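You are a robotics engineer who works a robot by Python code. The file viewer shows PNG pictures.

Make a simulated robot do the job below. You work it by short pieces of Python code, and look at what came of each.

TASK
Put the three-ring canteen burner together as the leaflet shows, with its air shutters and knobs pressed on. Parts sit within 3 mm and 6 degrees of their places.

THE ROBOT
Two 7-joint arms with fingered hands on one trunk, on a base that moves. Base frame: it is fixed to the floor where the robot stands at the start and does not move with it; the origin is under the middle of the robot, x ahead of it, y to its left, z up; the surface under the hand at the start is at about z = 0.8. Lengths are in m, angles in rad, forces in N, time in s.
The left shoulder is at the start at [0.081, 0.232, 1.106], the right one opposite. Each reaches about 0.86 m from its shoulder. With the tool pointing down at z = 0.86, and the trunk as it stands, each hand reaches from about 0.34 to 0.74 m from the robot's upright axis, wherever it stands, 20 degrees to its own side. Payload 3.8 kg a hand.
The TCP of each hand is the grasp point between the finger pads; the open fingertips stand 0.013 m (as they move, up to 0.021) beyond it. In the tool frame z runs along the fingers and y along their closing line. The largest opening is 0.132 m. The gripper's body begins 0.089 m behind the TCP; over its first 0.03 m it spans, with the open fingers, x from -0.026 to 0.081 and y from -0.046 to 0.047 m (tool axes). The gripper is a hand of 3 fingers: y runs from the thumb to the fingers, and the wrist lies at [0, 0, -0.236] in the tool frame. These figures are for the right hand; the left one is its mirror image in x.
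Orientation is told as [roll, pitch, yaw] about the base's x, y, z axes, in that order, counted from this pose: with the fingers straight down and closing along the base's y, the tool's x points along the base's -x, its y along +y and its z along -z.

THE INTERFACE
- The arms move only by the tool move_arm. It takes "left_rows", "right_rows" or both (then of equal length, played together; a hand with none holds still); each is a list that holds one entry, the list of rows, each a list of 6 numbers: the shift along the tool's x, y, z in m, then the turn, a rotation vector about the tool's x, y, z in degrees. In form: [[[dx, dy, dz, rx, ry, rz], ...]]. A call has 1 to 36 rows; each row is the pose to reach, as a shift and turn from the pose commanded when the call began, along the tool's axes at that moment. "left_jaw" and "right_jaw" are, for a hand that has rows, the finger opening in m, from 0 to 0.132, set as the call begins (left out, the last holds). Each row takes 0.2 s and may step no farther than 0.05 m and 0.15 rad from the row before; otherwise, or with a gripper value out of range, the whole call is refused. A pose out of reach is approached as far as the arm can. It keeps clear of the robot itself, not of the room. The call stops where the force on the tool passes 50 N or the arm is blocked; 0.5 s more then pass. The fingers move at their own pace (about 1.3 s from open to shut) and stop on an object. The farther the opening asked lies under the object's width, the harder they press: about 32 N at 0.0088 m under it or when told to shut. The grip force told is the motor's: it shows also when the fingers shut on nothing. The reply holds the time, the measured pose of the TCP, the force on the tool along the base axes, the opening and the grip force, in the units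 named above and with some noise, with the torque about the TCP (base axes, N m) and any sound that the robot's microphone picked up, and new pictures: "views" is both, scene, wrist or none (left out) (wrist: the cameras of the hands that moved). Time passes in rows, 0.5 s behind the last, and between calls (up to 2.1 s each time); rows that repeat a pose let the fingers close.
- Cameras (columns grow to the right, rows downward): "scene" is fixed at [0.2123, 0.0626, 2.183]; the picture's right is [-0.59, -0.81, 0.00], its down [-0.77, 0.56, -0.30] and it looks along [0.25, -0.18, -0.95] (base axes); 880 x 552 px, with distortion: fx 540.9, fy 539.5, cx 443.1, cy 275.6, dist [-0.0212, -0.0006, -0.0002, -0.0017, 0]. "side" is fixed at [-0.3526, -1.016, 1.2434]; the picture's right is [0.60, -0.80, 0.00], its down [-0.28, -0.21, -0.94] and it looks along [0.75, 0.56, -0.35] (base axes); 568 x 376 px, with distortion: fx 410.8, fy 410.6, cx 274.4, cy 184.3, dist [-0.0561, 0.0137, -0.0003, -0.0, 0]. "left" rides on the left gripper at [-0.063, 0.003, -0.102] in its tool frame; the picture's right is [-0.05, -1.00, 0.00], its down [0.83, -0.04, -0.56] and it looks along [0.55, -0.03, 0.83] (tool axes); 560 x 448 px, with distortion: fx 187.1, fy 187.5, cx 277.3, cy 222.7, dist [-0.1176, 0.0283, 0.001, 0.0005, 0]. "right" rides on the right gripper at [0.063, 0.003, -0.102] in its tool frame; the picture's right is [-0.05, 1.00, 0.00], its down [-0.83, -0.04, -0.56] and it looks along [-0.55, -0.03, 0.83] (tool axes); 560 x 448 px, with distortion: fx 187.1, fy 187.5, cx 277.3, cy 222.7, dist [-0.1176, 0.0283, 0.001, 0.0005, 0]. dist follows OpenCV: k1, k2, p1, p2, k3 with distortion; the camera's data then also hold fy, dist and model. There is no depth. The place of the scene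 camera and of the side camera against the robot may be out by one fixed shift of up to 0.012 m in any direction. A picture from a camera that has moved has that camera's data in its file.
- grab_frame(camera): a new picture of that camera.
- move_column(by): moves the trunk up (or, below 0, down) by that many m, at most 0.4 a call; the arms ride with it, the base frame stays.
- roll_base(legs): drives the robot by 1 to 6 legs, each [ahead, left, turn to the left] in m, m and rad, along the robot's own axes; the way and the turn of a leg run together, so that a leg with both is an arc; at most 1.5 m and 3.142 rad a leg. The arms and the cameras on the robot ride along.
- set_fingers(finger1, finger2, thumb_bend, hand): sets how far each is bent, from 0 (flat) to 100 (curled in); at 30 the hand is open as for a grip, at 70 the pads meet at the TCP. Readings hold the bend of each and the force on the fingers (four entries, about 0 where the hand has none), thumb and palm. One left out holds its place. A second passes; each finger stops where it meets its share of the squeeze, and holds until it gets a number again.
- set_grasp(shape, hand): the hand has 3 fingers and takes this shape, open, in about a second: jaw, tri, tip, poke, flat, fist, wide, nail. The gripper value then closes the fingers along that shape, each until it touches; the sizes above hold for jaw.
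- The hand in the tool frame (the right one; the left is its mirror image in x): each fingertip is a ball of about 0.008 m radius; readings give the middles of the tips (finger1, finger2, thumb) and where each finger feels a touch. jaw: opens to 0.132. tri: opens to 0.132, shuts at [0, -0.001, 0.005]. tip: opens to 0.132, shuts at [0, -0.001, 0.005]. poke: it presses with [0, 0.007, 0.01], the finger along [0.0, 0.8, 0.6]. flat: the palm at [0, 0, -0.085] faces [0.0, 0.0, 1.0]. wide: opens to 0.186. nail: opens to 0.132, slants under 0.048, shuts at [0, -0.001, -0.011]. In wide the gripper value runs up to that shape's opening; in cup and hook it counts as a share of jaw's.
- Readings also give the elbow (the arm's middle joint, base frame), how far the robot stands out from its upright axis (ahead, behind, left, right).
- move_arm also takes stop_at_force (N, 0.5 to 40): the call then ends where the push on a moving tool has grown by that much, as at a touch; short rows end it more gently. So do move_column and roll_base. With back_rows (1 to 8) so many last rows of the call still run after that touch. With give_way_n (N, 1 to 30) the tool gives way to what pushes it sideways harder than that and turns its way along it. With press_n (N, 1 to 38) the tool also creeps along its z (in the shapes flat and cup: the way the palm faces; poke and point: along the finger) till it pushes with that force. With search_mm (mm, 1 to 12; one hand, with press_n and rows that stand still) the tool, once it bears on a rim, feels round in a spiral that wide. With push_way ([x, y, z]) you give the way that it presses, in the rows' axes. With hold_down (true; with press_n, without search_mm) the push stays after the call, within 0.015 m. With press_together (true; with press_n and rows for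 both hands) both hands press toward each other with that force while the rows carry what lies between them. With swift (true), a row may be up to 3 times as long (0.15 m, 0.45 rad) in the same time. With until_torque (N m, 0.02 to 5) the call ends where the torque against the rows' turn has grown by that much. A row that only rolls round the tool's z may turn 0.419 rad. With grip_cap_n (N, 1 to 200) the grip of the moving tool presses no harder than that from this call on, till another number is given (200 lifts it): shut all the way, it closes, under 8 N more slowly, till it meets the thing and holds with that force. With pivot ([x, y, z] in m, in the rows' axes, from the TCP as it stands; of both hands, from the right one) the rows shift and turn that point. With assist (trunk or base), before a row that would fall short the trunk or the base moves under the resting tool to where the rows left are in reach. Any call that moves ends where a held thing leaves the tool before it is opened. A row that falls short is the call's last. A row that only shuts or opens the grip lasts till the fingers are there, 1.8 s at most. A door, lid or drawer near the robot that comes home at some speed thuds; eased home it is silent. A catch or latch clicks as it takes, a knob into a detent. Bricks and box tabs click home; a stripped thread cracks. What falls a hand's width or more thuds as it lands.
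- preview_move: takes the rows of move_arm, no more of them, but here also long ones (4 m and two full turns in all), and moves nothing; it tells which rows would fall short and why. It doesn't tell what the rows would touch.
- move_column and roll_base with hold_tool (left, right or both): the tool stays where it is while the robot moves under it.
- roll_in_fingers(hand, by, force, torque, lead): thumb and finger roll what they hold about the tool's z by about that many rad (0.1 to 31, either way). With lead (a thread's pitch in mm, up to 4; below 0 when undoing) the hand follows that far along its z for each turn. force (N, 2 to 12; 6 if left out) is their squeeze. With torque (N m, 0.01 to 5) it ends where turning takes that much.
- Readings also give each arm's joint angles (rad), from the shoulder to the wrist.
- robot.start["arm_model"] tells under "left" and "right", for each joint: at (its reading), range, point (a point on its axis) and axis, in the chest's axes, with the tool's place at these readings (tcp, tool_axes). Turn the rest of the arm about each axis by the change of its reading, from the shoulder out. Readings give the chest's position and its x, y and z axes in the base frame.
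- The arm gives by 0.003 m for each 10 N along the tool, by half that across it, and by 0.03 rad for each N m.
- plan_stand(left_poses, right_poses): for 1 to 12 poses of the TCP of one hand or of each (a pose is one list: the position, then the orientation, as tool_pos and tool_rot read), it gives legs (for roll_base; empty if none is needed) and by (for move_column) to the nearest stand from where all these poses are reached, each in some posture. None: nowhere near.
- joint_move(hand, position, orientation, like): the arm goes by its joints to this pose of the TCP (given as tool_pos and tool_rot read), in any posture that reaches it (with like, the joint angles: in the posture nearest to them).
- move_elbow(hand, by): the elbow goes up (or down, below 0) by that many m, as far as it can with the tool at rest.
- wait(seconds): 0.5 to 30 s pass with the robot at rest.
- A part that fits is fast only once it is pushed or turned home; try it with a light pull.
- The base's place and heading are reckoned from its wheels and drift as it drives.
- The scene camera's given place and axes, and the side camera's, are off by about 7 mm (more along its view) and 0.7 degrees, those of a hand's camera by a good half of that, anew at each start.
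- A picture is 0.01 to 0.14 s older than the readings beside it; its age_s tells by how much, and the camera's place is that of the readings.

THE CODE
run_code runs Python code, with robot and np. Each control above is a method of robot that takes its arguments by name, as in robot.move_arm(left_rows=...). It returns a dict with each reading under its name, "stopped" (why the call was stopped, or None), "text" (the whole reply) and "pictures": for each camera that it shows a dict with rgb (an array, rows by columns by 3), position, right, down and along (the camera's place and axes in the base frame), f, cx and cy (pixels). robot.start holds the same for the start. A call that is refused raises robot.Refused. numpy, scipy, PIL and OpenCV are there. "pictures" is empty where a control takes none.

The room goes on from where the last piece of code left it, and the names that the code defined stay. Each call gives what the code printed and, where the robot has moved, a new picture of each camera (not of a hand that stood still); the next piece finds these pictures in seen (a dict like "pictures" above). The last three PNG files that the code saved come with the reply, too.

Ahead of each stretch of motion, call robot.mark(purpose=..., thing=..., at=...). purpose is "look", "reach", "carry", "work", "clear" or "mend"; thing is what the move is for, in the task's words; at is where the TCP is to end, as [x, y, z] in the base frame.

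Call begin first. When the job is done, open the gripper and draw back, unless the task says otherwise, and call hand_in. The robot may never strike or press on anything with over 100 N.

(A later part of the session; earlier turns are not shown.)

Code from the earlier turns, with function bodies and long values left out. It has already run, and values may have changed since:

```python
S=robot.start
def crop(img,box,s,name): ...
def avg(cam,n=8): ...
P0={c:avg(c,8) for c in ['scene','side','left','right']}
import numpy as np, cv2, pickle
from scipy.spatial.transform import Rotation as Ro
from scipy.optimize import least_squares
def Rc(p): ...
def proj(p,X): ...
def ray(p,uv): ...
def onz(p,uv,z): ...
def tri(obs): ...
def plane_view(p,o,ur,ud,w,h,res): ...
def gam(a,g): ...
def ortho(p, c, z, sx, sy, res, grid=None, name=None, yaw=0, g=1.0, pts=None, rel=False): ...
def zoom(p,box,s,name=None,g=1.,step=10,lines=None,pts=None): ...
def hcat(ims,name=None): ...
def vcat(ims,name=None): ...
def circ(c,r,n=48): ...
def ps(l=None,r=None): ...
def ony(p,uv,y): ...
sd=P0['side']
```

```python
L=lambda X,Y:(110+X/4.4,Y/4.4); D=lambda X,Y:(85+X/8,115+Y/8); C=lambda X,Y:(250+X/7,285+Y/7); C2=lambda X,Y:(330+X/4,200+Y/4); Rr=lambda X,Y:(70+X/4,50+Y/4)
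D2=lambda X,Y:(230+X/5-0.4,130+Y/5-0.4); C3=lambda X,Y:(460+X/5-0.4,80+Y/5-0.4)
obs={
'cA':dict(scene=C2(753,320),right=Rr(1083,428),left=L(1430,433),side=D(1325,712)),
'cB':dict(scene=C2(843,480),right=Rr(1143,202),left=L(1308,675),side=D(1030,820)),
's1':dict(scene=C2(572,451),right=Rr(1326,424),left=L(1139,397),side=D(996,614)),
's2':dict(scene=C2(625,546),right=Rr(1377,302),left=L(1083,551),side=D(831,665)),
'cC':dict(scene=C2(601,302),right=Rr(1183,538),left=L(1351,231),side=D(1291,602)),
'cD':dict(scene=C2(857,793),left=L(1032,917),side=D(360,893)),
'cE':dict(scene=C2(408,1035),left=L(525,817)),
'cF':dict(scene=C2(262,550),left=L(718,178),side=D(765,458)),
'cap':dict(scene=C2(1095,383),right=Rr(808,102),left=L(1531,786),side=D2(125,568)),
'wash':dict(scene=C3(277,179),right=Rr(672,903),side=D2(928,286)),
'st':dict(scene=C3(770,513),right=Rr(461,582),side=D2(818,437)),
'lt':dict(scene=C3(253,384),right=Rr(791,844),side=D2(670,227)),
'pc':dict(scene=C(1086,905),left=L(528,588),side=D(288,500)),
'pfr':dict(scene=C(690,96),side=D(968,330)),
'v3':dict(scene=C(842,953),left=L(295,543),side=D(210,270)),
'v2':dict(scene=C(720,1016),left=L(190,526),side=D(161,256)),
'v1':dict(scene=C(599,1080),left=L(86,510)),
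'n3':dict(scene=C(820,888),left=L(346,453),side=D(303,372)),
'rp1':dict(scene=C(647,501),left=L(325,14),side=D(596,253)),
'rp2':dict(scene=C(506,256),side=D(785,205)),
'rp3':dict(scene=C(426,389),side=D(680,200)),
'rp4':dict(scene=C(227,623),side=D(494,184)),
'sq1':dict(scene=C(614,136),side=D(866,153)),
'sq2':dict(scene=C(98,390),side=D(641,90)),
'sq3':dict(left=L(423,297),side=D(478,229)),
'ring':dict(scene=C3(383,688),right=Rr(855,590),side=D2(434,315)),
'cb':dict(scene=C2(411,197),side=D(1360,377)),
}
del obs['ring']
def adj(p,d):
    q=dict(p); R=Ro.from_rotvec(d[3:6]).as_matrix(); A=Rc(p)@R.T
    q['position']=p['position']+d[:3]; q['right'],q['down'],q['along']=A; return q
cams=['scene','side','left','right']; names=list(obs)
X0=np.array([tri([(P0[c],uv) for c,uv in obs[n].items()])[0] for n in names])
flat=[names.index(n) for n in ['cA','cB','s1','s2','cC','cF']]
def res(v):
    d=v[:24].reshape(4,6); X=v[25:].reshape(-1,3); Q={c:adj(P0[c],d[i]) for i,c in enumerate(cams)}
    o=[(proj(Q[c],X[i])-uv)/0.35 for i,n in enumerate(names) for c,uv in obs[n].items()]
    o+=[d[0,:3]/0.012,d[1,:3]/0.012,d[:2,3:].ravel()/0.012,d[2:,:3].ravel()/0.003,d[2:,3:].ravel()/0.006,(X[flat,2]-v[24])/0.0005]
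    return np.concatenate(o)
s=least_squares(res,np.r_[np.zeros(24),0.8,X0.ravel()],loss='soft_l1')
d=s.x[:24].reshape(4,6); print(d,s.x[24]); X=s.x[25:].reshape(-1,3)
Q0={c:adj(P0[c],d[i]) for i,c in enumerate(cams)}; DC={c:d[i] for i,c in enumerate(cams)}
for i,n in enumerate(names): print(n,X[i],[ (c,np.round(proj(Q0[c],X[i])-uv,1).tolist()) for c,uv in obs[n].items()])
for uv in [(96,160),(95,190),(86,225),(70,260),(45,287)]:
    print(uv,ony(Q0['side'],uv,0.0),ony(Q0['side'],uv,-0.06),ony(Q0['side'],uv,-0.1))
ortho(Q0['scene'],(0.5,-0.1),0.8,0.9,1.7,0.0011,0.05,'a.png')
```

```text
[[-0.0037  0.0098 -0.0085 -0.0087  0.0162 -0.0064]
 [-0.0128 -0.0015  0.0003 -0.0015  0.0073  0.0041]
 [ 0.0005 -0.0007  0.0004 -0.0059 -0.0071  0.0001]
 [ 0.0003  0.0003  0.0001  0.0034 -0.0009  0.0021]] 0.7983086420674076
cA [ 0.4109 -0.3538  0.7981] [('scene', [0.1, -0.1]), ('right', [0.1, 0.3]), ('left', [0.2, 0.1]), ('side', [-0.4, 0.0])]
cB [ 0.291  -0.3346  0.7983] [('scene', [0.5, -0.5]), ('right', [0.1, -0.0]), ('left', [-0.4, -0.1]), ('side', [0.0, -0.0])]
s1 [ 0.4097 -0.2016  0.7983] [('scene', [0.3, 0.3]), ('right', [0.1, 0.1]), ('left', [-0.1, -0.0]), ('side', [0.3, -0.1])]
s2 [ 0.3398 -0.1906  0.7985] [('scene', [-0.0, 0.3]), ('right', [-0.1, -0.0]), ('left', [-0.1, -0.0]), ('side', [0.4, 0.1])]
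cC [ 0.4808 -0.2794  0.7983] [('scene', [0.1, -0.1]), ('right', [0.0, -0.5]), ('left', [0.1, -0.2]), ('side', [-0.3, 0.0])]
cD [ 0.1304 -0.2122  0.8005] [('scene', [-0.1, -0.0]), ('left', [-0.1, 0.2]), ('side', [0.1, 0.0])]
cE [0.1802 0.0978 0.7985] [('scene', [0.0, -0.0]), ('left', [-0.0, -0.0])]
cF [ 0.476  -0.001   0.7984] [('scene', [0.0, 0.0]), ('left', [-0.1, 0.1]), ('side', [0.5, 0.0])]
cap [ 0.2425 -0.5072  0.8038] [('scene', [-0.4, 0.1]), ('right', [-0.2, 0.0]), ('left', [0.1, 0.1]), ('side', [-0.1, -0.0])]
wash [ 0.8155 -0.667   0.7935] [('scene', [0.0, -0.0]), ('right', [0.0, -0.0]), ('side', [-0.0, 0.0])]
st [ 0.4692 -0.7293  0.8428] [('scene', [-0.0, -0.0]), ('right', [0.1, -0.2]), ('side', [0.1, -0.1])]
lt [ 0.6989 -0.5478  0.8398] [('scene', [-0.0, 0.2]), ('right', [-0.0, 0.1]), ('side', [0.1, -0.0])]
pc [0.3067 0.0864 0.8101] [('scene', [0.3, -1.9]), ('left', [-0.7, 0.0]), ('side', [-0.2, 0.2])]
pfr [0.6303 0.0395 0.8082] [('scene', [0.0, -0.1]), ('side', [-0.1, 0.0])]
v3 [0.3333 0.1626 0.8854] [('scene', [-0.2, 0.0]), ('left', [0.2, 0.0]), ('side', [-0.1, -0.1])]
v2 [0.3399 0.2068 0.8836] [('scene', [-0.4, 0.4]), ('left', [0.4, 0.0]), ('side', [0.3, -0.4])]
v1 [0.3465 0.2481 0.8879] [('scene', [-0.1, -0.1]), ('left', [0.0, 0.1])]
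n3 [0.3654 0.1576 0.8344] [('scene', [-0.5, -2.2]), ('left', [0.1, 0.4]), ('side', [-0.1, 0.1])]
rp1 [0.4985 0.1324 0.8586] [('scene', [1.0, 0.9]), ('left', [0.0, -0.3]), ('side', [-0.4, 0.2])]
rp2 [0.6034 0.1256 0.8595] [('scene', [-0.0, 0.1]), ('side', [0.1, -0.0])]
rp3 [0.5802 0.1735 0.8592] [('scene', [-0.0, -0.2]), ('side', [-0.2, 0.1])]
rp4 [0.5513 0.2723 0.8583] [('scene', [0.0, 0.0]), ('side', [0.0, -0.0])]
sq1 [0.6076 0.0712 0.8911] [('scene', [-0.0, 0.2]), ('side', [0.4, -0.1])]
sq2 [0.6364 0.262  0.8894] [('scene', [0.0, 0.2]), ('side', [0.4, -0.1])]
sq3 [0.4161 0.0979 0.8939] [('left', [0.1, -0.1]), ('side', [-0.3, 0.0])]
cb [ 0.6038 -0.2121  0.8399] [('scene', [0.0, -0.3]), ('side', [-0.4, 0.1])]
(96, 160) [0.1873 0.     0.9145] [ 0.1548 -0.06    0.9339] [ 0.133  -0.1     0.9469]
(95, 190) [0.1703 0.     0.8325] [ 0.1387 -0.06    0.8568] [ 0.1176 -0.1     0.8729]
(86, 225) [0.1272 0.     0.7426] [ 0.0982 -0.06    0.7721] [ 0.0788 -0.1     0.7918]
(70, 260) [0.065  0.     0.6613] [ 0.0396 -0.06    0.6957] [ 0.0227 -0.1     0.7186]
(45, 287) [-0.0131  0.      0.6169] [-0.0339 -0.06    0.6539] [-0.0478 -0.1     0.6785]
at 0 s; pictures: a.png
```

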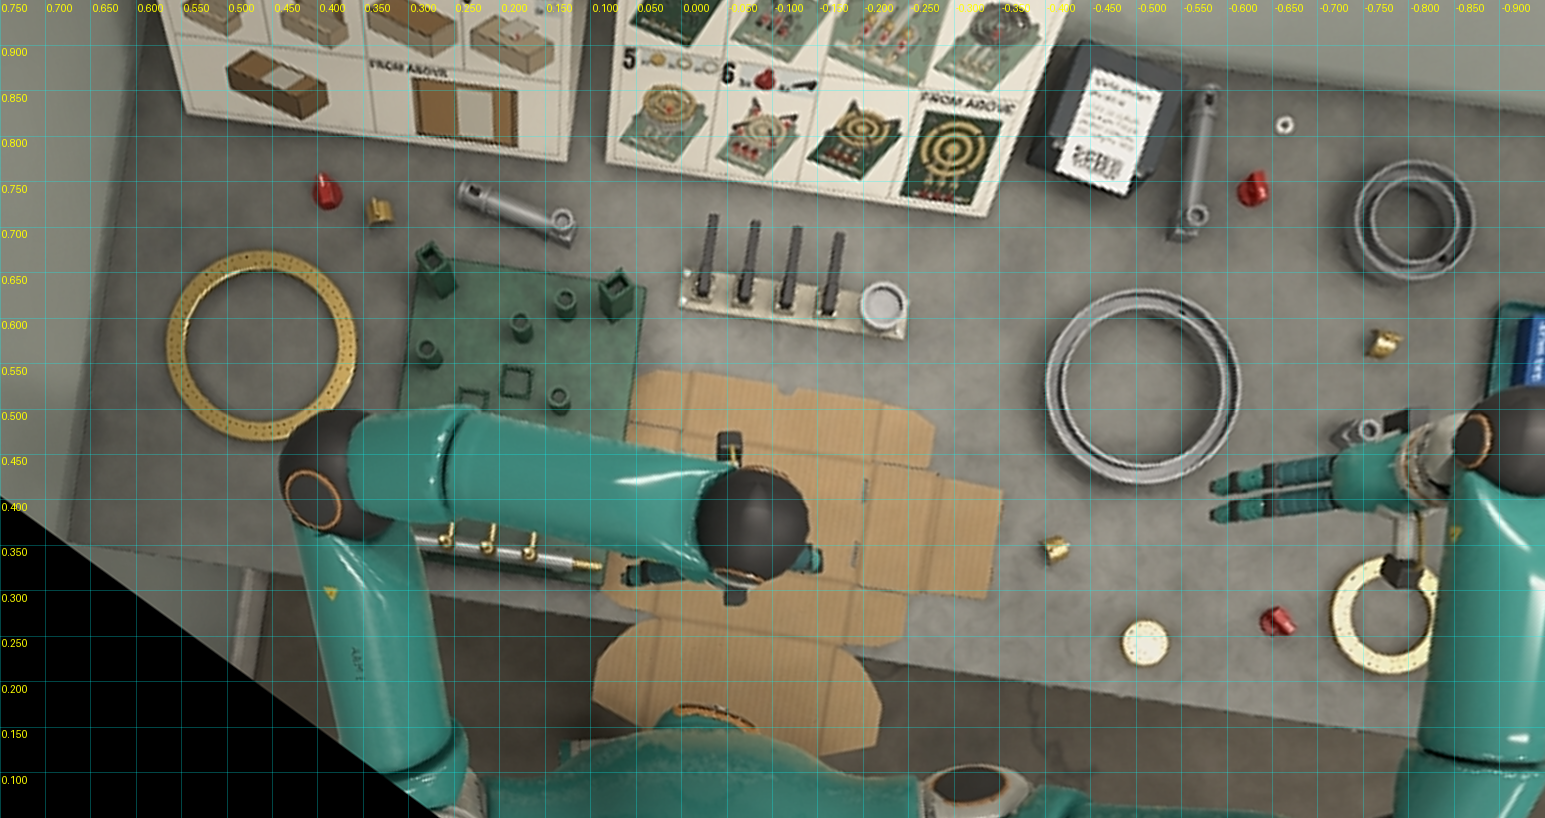

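```python
lib2=r'''
R0=np.diag([-1.,1.,-1.])
def Rz(a): return Ro.from_rotvec([0,0,a]).as_matrix()
def Rv(v): return Ro.from_rotvec(v).as_matrix()
def rv(R): return Ro.from_matrix(R).as_rotvec()
def rpy2R(r): return Ro.from_euler('xyz',r).as_matrix()@R0
def R2rpy(R): return Ro.from_matrix(R@R0).as_euler('xyz')
def T(R=None,p=None):
    M=np.eye(4)
    if R is not None: M[:3,:3]=R
    if p is not None: M[:3,3]=p
    return M
inv=np.linalg.inv
dg=np.deg2rad
def tp(M,X): return np.asarray(X)@M[:3,:3].T+M[:3,3]
def down(p,yaw,tilt=0,az=0):
    # yaw, tilt, az in degrees; the fingers lean toward the azimuth az by tilt
    ax=np.array([np.sin(dg(az)),-np.cos(dg(az)),0])
    return T(Rv(ax*dg(tilt))@Rz(dg(yaw))@R0,p)
def pose6(M): return [float(x) for x in np.r_[M[:3,3],R2rpy(M[:3,:3])]]
AM=robot.start['arm_model']
def fk(h,q,full=False):
    m=AM[h]; M=np.eye(4); pts=[]; axs=[]
    for i in range(7):
        a=np.array(m['axis'][i]); a/=np.linalg.norm(a); c=np.array(m['point'][i])
        pts.append(tp(M,c)); axs.append(M[:3,:3]@a)
        R=Rv(a*(q[i]-m['at'][i])); M=M@T(R,c-R@c)
    u,s,vt=np.linalg.svd(np.array(m['tool_axes']).T)
    E=M@T(u@vt,m['tcp'])
    return (E,np.array(pts),np.array(axs)) if full else E
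CH0=T(Rv([0,np.arcsin(0.4266),0]),[0.0381,0,1.0895])
def chest(st): return T(Rz(dg(st[2])),[st[0],st[1],0])@CH0
def ik(h,M,q0,ch=CH0,n=60,qn=None):
    m=AM[h]; lo,hi=np.array(m['range']).T; G=inv(ch)@M; q=np.array(q0,float)
    for it in range(n):
        E,pts,axs=fk(h,q,True)
        e=np.r_[G[:3,3]-E[:3,3],0.3*rv(G[:3,:3]@E[:3,:3].T)]
        if np.linalg.norm(e)<1e-4 and qn is None: break
        J=np.r_[np.cross(axs,E[:3,3]-pts).T,0.3*axs.T]
        for k in range(3):
            Ji=J.T@inv(J@J.T+2e-4*np.eye(6)); dq=Ji@e
            if qn is not None and it<n-10: dq+=(np.eye(7)-Ji@J)@(qn-q)*0.3
            bad=((q<=lo+0.021)&(dq<0))|((q>=hi-0.021)&(dq>0))
            if not bad.any(): break
            J=J.copy(); J[:,bad]=0
        q=np.clip(q+dq/max(1,np.abs(dq).max()/0.3),lo+0.02,hi-0.02)
    return q,np.linalg.norm(e),tp(ch,pts[3])
def path(Ms,v=0.04,w=0.125,blend=0.05,nmin=2,n=None,ease=True):
    # smooth path through poses Ms (first = start), corners rounded
    P=[];Rs=[];seg=[]
    for a,b in zip(Ms[:-1],Ms[1:]):
        d=b[:3,3]-a[:3,3]; r=rv(b[:3,:3]@a[:3,:3].T); L=max(np.linalg.norm(d)/v,np.linalg.norm(r)/w,1e-3); k=max(1,int(round(L*20)))
        for t in np.arange(k)/k: P.append(a[:3,3]+d*t); Rs.append(Ro.from_matrix(Rv(r*t)@a[:3,:3]).as_quat())
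    P.append(Ms[-1][:3,3]); Rs.append(Ro.from_matrix(Ms[-1][:3,:3]).as_quat())
    P=np.array(P); Q=np.array(Rs)
    for i in range(1,len(Q)):
        if Q[i]@Q[i-1]<0: Q[i]*=-1
    A=np.c_[P,Q]; hw=int(blend/v*20)
    if len(Ms)>2 and hw>0:
        B=A.copy()
        for i in range(len(A)):
            k=min(hw,i,len(A)-1-i)
            wt=k+1-np.abs(np.arange(-k,k+1)); B[i]=wt@A[i-k:i+k+1]/wt.sum()
        A=B
    tot=(len(A)-1)/20
    if n is None: n=max(nmin,int(np.ceil(tot+(2 if ease else 0)))); n=min(n,36)
    i=np.arange(n)+.5
    ramp=min(2.0,max(0.01,(n-tot))) if ease else 0.01
    sp=np.minimum(1,np.minimum(i,n-i)/ramp); s=np.cumsum(sp)/sp.sum()*(len(A)-1)
    out=[]
    for x in s:
        a=np.array([np.interp(x,np.arange(len(A)),A[:,k]) for k in range(7)])
        out.append(T(Ro.from_quat(a[3:]).as_matrix(),a[:3]))
    return out
def rows_of(M0,Ms):
    o=[]
    for M in Ms:
        D=inv(M0)@M; o.append([float(x) for x in np.r_[D[:3,3],np.rad2deg(rv(D[:3,:3]))]])
    return o
def camT(p): return T(Rc(p).T,p['position'])
def readT(r,h): return T(rpy2R(r[h+'_tool_rot']),r[h+'_tool_pos'])
'''
open('lib2.py','w').write(lib2); exec(lib2)
for h in ['left','right']:
    E=CH0@fk(h,AM[h]['at']); print(h,pose6(E)); print(inv(E)@camT(P0[h]))
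    print(tp(CH0,fk(h,AM[h]['at'],True)[1]))
q=np.array(AM['left']['at'])
M0=readT(S,'left')
for tilt in [0,5,10,15]:
    G=down([0.712,0.185,0.817],-107,tilt,-17)
    Ms=path([M0,down([0.5,0.15,1.02],-50),G@T(p=[0,0,-0.1]),G])
    qq=q.copy()
    for M in Ms: qq,e,el=ik('left',M,qq)
    print(tilt,len(Ms),qq,e,el)
    print(robot.preview_move(left_rows=[rows_of(M0,Ms)])['text'])
```

```text
left [0.30454105582431384, -0.0151, 1.1417270406133153, -0.0004047307711959638, 0.000249018786106614, 0.0003018120970041656]
[[-0.0523  0.8307  0.5543 -0.061 ]
 [-0.9986 -0.0442 -0.028   0.0032]
 [ 0.0013 -0.555   0.8318 -0.1017]
 [ 0.      0.      0.      1.    ]]
[[ 0.0562  0.1739  1.081 ]
 [ 0.0823  0.2321  1.1073]
 [ 0.1643  0.2496  1.1556]
 [ 0.3541  0.2633  1.2803]
 [ 0.3546  0.1733  1.3233]
 [ 0.3047 -0.015   1.3781]
 [ 0.3046 -0.015   1.3231]]
right [0.3563120987384665, -0.5037, 1.1410796492471642, -9.26478333005636e-05, -0.0001981226185978624, -0.0001404321615178152]
[[-0.0511 -0.8305 -0.5547  0.0642]
 [ 0.9987 -0.0417 -0.0297  0.0038]
 [ 0.0015 -0.5554  0.8316 -0.1011]
 [ 0.      0.      0.      1.    ]]
[[ 0.0562 -0.1739  1.081 ]
 [ 0.0732 -0.2408  1.0806]
 [ 0.0628 -0.3111  1.1462]
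 [ 0.0678 -0.4752  1.3038]
 [ 0.1573 -0.4989  1.3409]
 [ 0.3563 -0.5037  1.3774]
 [ 0.3563 -0.5037  1.3224]]
0 20 [ 1.8807  0.6285 -1.3386  0.6553 -1.5677  1.4534 -2.982 ] 0.021193003357096424 [0.4049 0.2781 1.0778]
left hand would fall short: row 16, 17, 18, 19, 20 (row 16: joint 7 at its end (1 is at the shoulder); short by 0.004 m and 0.017 rad; the last pose is in reach with the trunk moved by -0.05 m; with assist the robot looks for a place from which the rows are in reach)
left fingertips at the last pose, as now bent (base frame): [[0.779, 0.154, 0.812], [0.786, 0.177, 0.812], [0.64, 0.209, 0.813]]
5 20 [ 1.8688  0.6632 -1.3363  0.705  -1.5679  1.3866 -2.982 ] 0.007481568358054624 [0.4031 0.2898 1.0774]
left hand would fall short: row 19, 20 (row 19: joint 7 at its end (1 is at the shoulder); short by 0.03 m and 0.0 rad; another posture of the arm reaches the last pose; with assist the robot looks for a place from which the rows are in reach)
left fingertips at the last pose, as now bent (base frame): [[0.779, 0.154, 0.819], [0.786, 0.177, 0.819], [0.641, 0.208, 0.807]]
10 20 [ 1.7627  0.7008 -1.0959  0.8282 -1.7809  1.3988 -2.9444] 7.941674067439163e-06 [0.3966 0.3115 1.0551]
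every row is in reach
left fingertips at the last pose, as now bent (base frame): [[0.779, 0.154, 0.825], [0.786, 0.177, 0.825], [0.642, 0.208, 0.8]]
15 20 [ 1.7113  0.7793 -1.0809  1.0005 -1.819   1.3242 -2.857 ] 5.126585977160668e-06 [0.3875 0.3395 1.0489]
every row is in reach
left fingertips at the last pose, as now bent (base frame): [[0.778, 0.154, 0.831], [0.785, 0.177, 0.831], [0.643, 0.208, 0.794]]
at 0 s; pictures: scene, side
```

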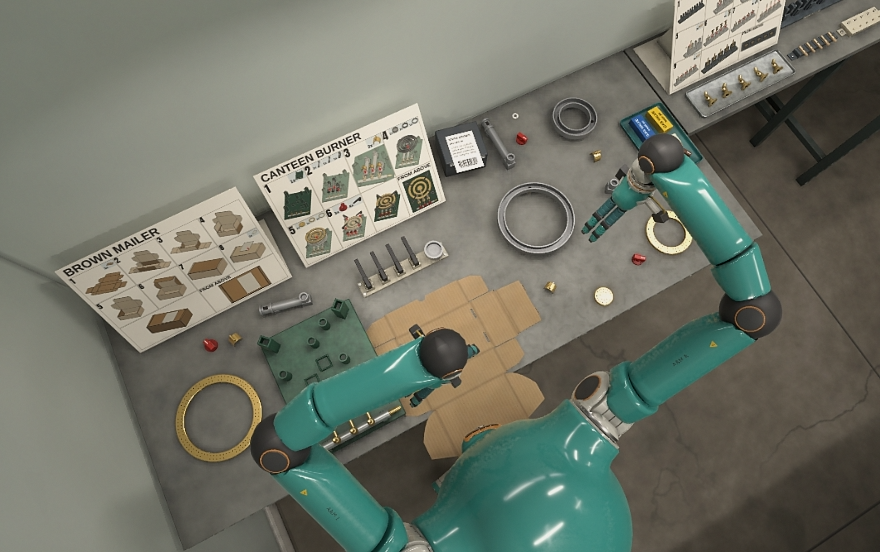

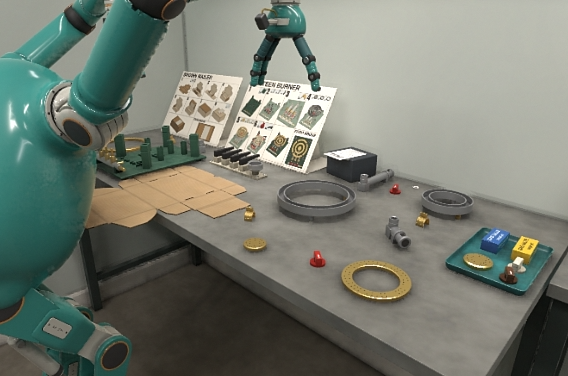

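```python
lib3=r'''
def mount(h):
    s=-1 if h=='left' else 1
    al=np.array([-s*0.5546,-0.0290,0.8317]); ri=np.array([-0.0519,s*0.9986,0.0])
    al/=np.linalg.norm(al); ri-=al*(ri@al); ri/=np.linalg.norm(ri)
    return T(np.array([ri,np.cross(al,ri),al]).T,[s*0.063,0.003,-0.102])
def brief(r,hs):
    print('t=%.1f'%r['time_s'],'stopped:',r['stopped'])
    for h in hs:
        print(' ',h,'pos',r[h+'_tool_pos'],'rot',r[h+'_tool_rot'],'F',r[h+'_wrist_force'],'M',r[h+'_moment'],'w',r[h+'_width'],'g',r[h+'_grip_force'])
        print('     q',r[h+'_joint angles'],'elbow',r[h+'_elbow'],'ff',r[h+'_finger forces'])
    known=('time_s','left_','right_','trunk travel','robot x','stands out','chest ')
    for ln in r['text'].split('\n'):
        if ln.strip() and not ln.startswith(known): print('  >',ln)
def sync(h,n=1):
    p=avg(h,n); CUR[h]=camT(p)@inv(mount(h)); p['hand']=h; p['tool']=CUR[h].copy(); return p
def snap(h,name,n=6):
    p=sync(h,n); PIC[name]=p; pickle.dump(p,open('pic_%s.pkl'%name,'wb')); return p
def plan(h,Ms,**kw): return path([CUR[h]]+list(Ms),**kw)
def prev(left=None,right=None):
    kw={}
    if left: kw['left_rows']=[rows_of(CUR['left'],left)]
    if right: kw['right_rows']=[rows_of(CUR['right'],right)]
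    t=robot.preview_move(**kw)['text']; print('\n'.join(l for l in t.split('\n') if 'fingertips at' not in l)); return t
def go(left=None,right=None,quiet=False,**kw):
    global LAST
    hs=[]
    if left and right:
        n=max(len(left),len(right)); left=list(left)+[left[-1]]*(n-len(left)); right=list(right)+[right[-1]]*(n-len(right))
    if left: kw['left_rows']=[rows_of(CUR['left'],left)]; hs.append('left')
    if right: kw['right_rows']=[rows_of(CUR['right'],right)]; hs.append('right')
    r=robot.move_arm(**kw); LAST=r
    if not quiet: brief(r,hs)
    for h in hs:
        sync(h); G=(left if h=='left' else right)[-1]
        LOG.append((h,CUR[h].copy(),{k:v for k,v in r.items() if k!='pictures'}))
        if not quiet: print('     at',CUR[h][:3,3],'err mm',(CUR[h][:3,3]-G[:3,3])*1e3,'deg',np.rad2deg(rv(CUR[h][:3,:3]@G[:3,:3].T)))
    return r
def mark(pu,th,M): robot.mark(purpose=pu,thing=th,at=[round(float(x),4) for x in (M[:3,3] if np.ndim(M)==2 else M)])
def up(M,d): return T(p=[0,0,d])@M
def back(M,d): return M@T(p=[0,0,-d])
'''
open('lib3.py','w').write(lib3); exec(lib3)
CUR={};PIC={};LOG=[];LAST=S
for h in ['left','right']:
    p=sync(h); print(pose6(CUR[h])); P0[h]['hand']=h; P0[h]['tool']=CUR[h].copy(); PIC[h+'0']=P0[h]
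G=down([0.712,0.185,0.817],73,8,-17)
V1=down([0.50,0.14,0.99],30)
prev(left=plan('left',[V1,back(G,0.1),G]))
prev(left=plan('left',[V1,back(down([0.712,0.185,0.817],73,5,-17),0.1),down([0.712,0.185,0.817],73,5,-17)]))
mark('reach','medium mixing tube',G)
r=go(left=plan('left',[V1]))
p=snap('left','L1')
zoom(p,(0,0,560,448),2.6,'a.png',step=20)
```

```text
[0.3026035514542806, -0.014733353516398429, 1.1413958681828311, 0.001045908461917853, -1.6665026420392692e-05, 0.000635547116536394]
[0.3551306834875901, -0.5030041966291516, 1.1402220763970219, -0.0014758688288761003, -0.0002783135643784629, 0.0007351897518242613]
every row is in reach
every row is in reach
t=2.5 stopped: None
  left pos [0.5028, 0.1392, 0.9865] rot [-0.005, 0.002, 0.523] F [0.2, 0.1, -1.1] M [-0.02, 0.0, 0.01] w 0.1319 g 0.1
     q [2.131, 1.103, -1.293, 1.738, -1.286, 1.67, 0.086] elbow [0.3489, 0.3965, 1.1827] ff [0.1, 0.0, 0.0, 0.0, 0.0, 0.0]
  > left joints allow a turn about the tool's z of: [3.142, -2.967]
     at [0.5013 0.1393 0.989 ] err mm [ 1.3165 -0.6731 -1.0092] deg [-0.1736  0.0937  0.0715]
at 2 s; pictures: scene, left, side, a.png
```

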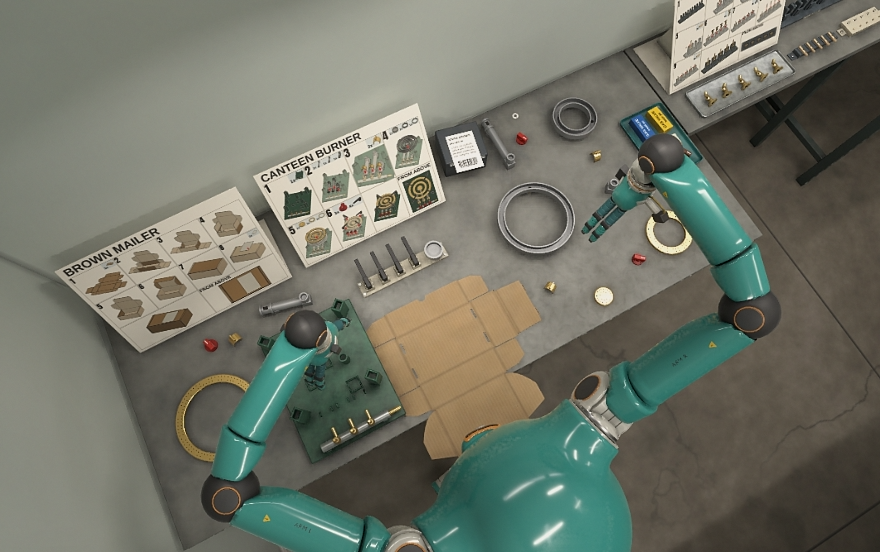

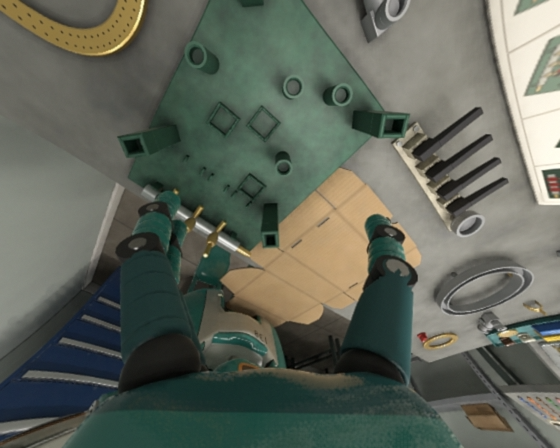

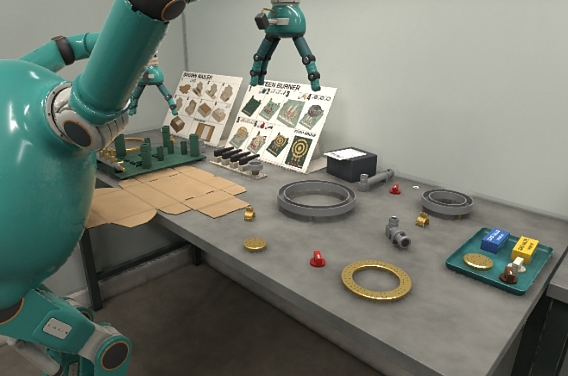

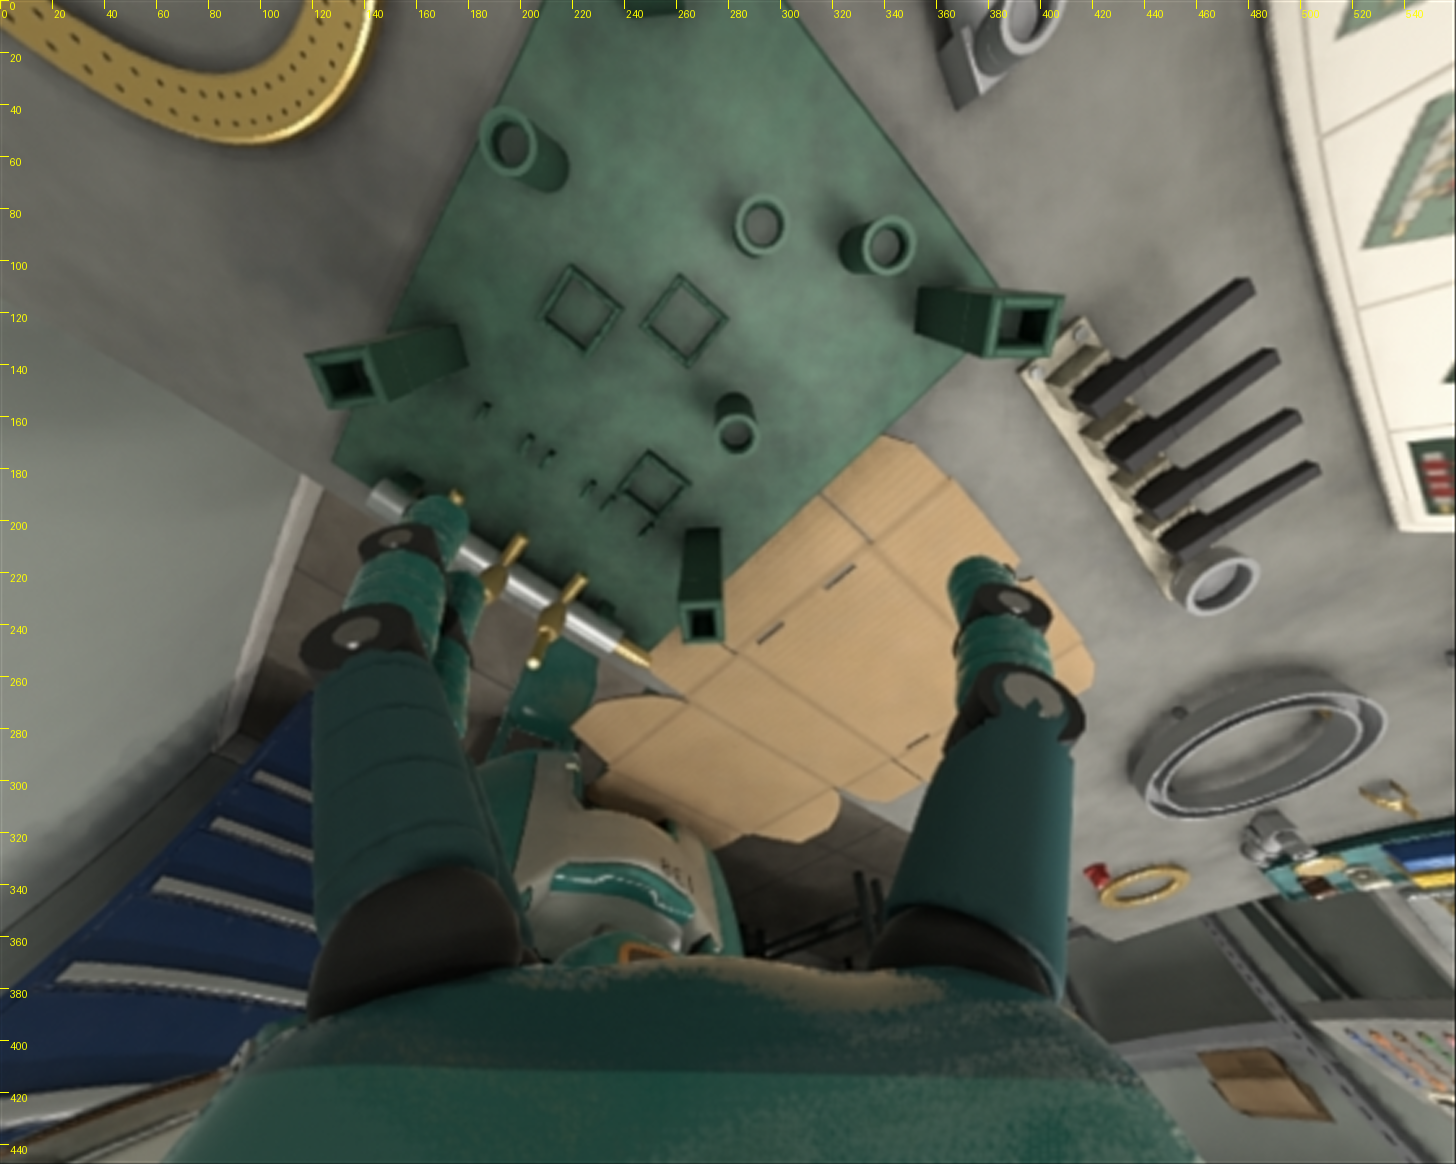

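```python
SC1=adj(avg('scene',6),DC['scene'])
def hc(p,d):  # hand camera correction in the camera's frame
    q=dict(p); M=camT(p)@T(Rv(d[3:6]),d[:3]); q['position']=M[:3,3]; q['right'],q['down'],q['along']=M[:3,:3].T; return q
HC={h:np.r_[Rc(P0[h])@DC[h][:3],Rc(P0[h])@DC[h][3:]] for h in ['left','right']}
def pic(n): return hc(PIC[n],HC[PIC[n]['hand']])
ortho(pic('L1'),(0.49,0.18),0.811,0.40,0.34,0.0004,0.02,'a.png',g=0.7)
ortho(SC1,(0.71,0.27),0.818,0.12,0.36,0.00025,0.02,'b.png',g=0.9)
zoom(pic('L1'),(160,130,420,350),6,'c.png',g=0.7)
```

```text
at 2 s; pictures: a.png, b.png, c.png
```

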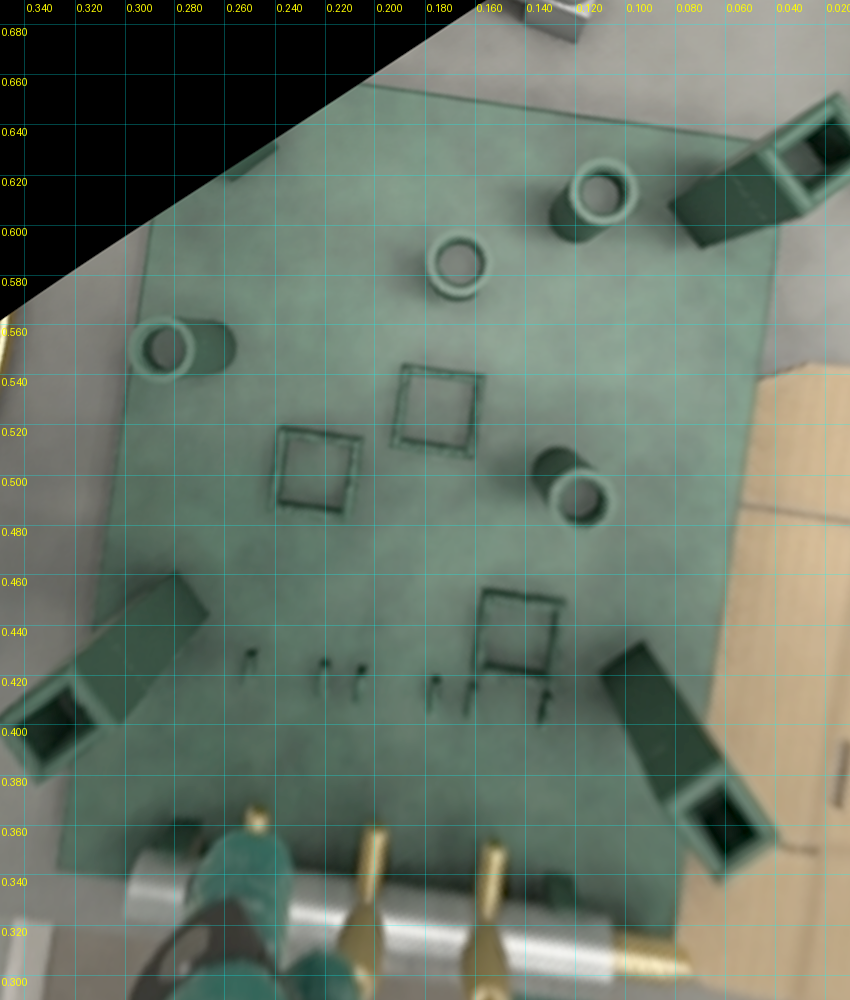

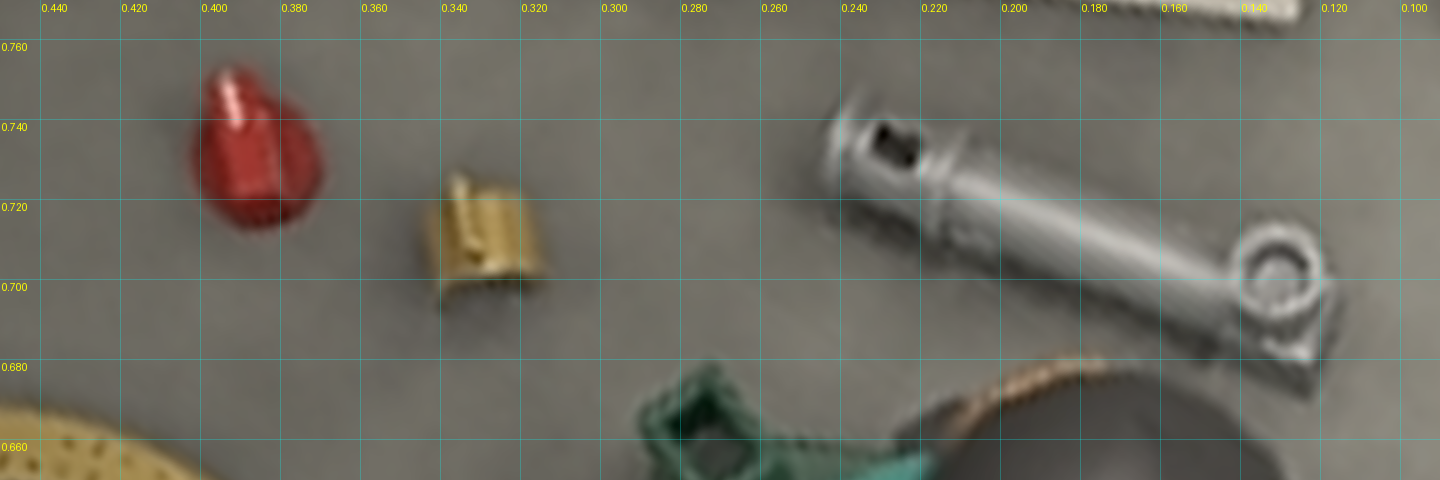

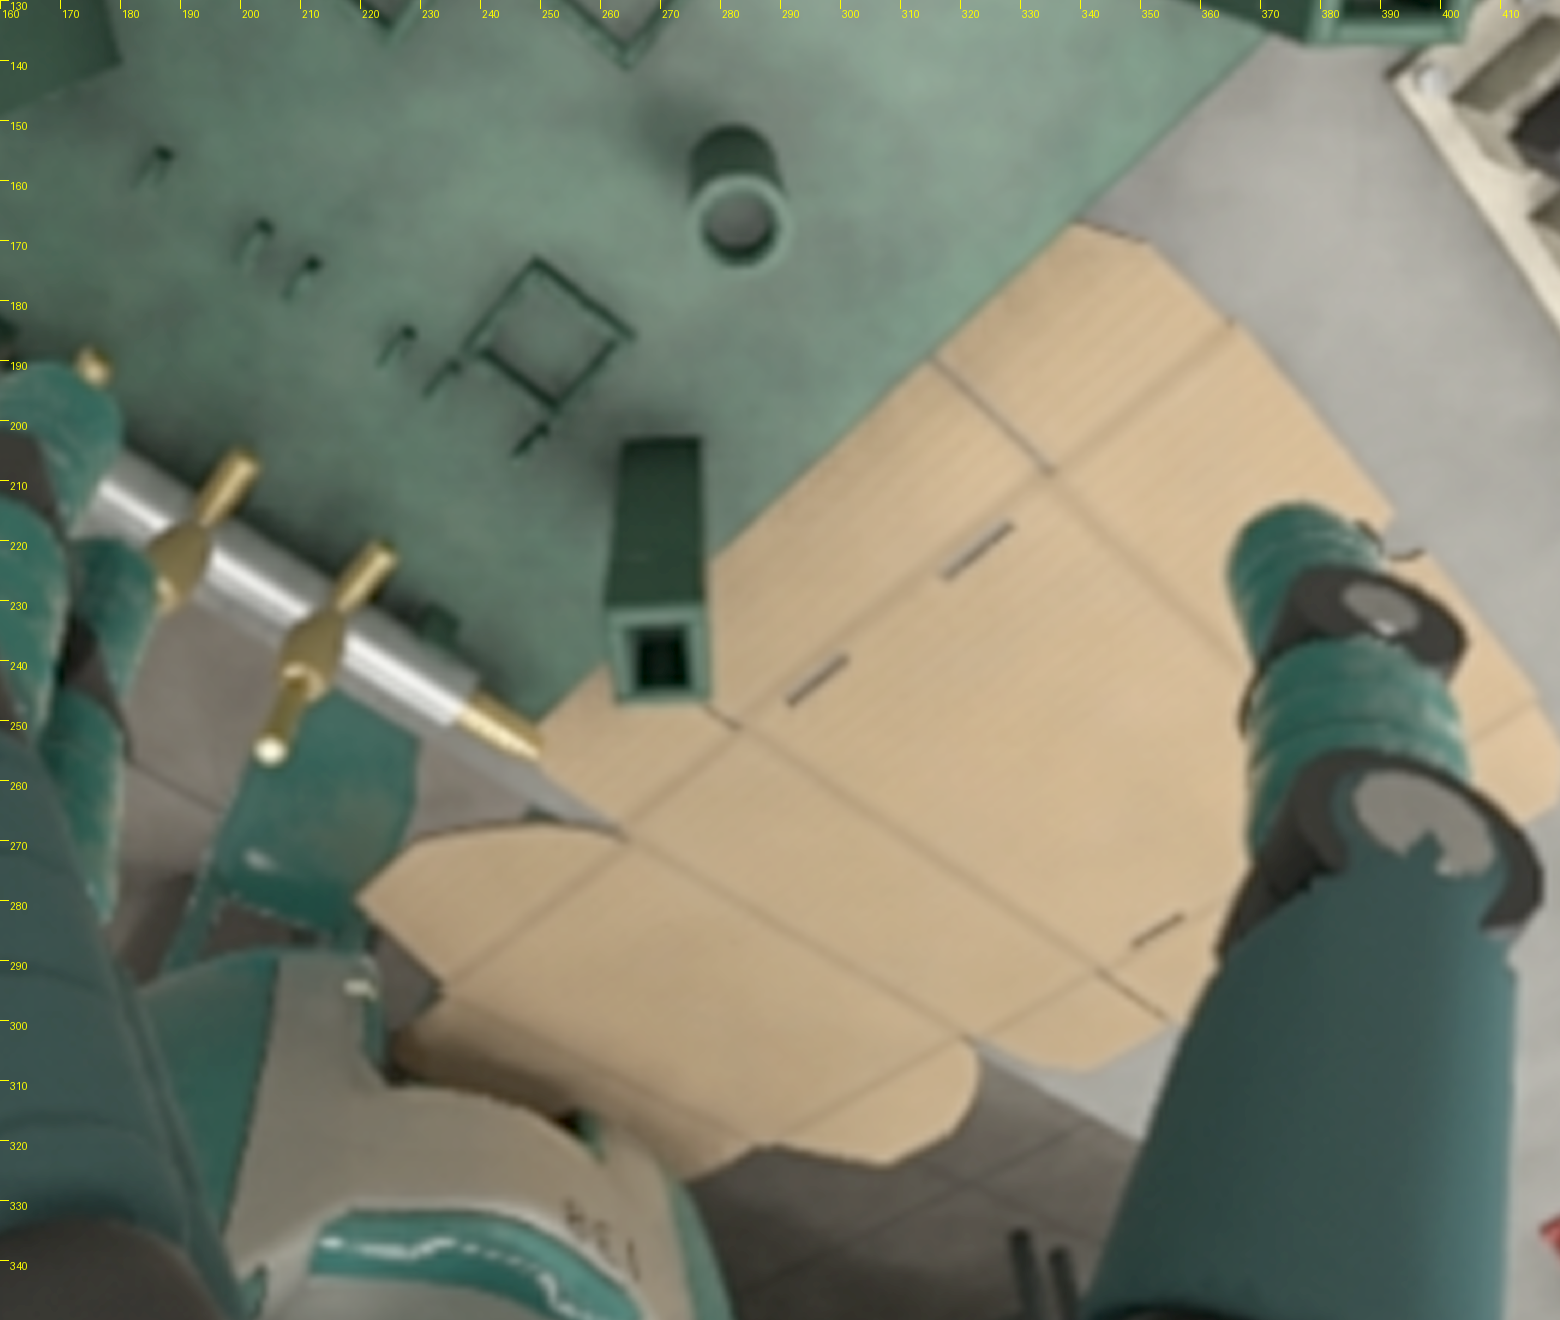

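```python
G=down([0.706,0.171,0.818],69.5,8,-20.5)
ms=plan('left',[down([0.63,0.16,0.97],55,5,-20.5),back(G,0.085)])
prev(left=ms)
mark('reach','medium mixing tube',G)
r=go(left=ms,left_jaw=0.05)
print(r['left_fingertips'])
p=snap('left','L2'); SD2=adj(avg('side',6),DC['side']); SC2=adj(avg('scene',4),DC['scene'])
zoom(p,(0,0,560,448),2.6,'a.png',step=20)
zoom(SD2,(150,50,230,160),10,'b.png',g=0.8)
```

```text
every row is in reach
t=4.5 stopped: None
  left pos [0.694, 0.1743, 0.9011] rot [-0.141, -0.003, 1.213] F [0.1, 0.1, -0.1] M [0.02, 0.01, 0.02] w 0.0477 g 0.1
     q [2.002, 0.803, -1.37, 0.925, -1.491, 1.452, 0.206] elbow [0.3942, 0.3213, 1.127] ff [0.1, 0.0, 0.0, 0.1, 0.1, 0.0]
  > left joints allow a turn about the tool's z of: [3.142, -2.793]
     at [0.6942 0.1752 0.9022] err mm [-0.7334  0.0258  0.0178] deg [ 0.1664 -0.3138  0.0162]
[[-0.0126, 0.031, 0.0055], [0.0115, 0.031, 0.0049], [0.0003, -0.0329, 0.0027]]
at 4 s; pictures: scene, left, side, a.png, b.png
```

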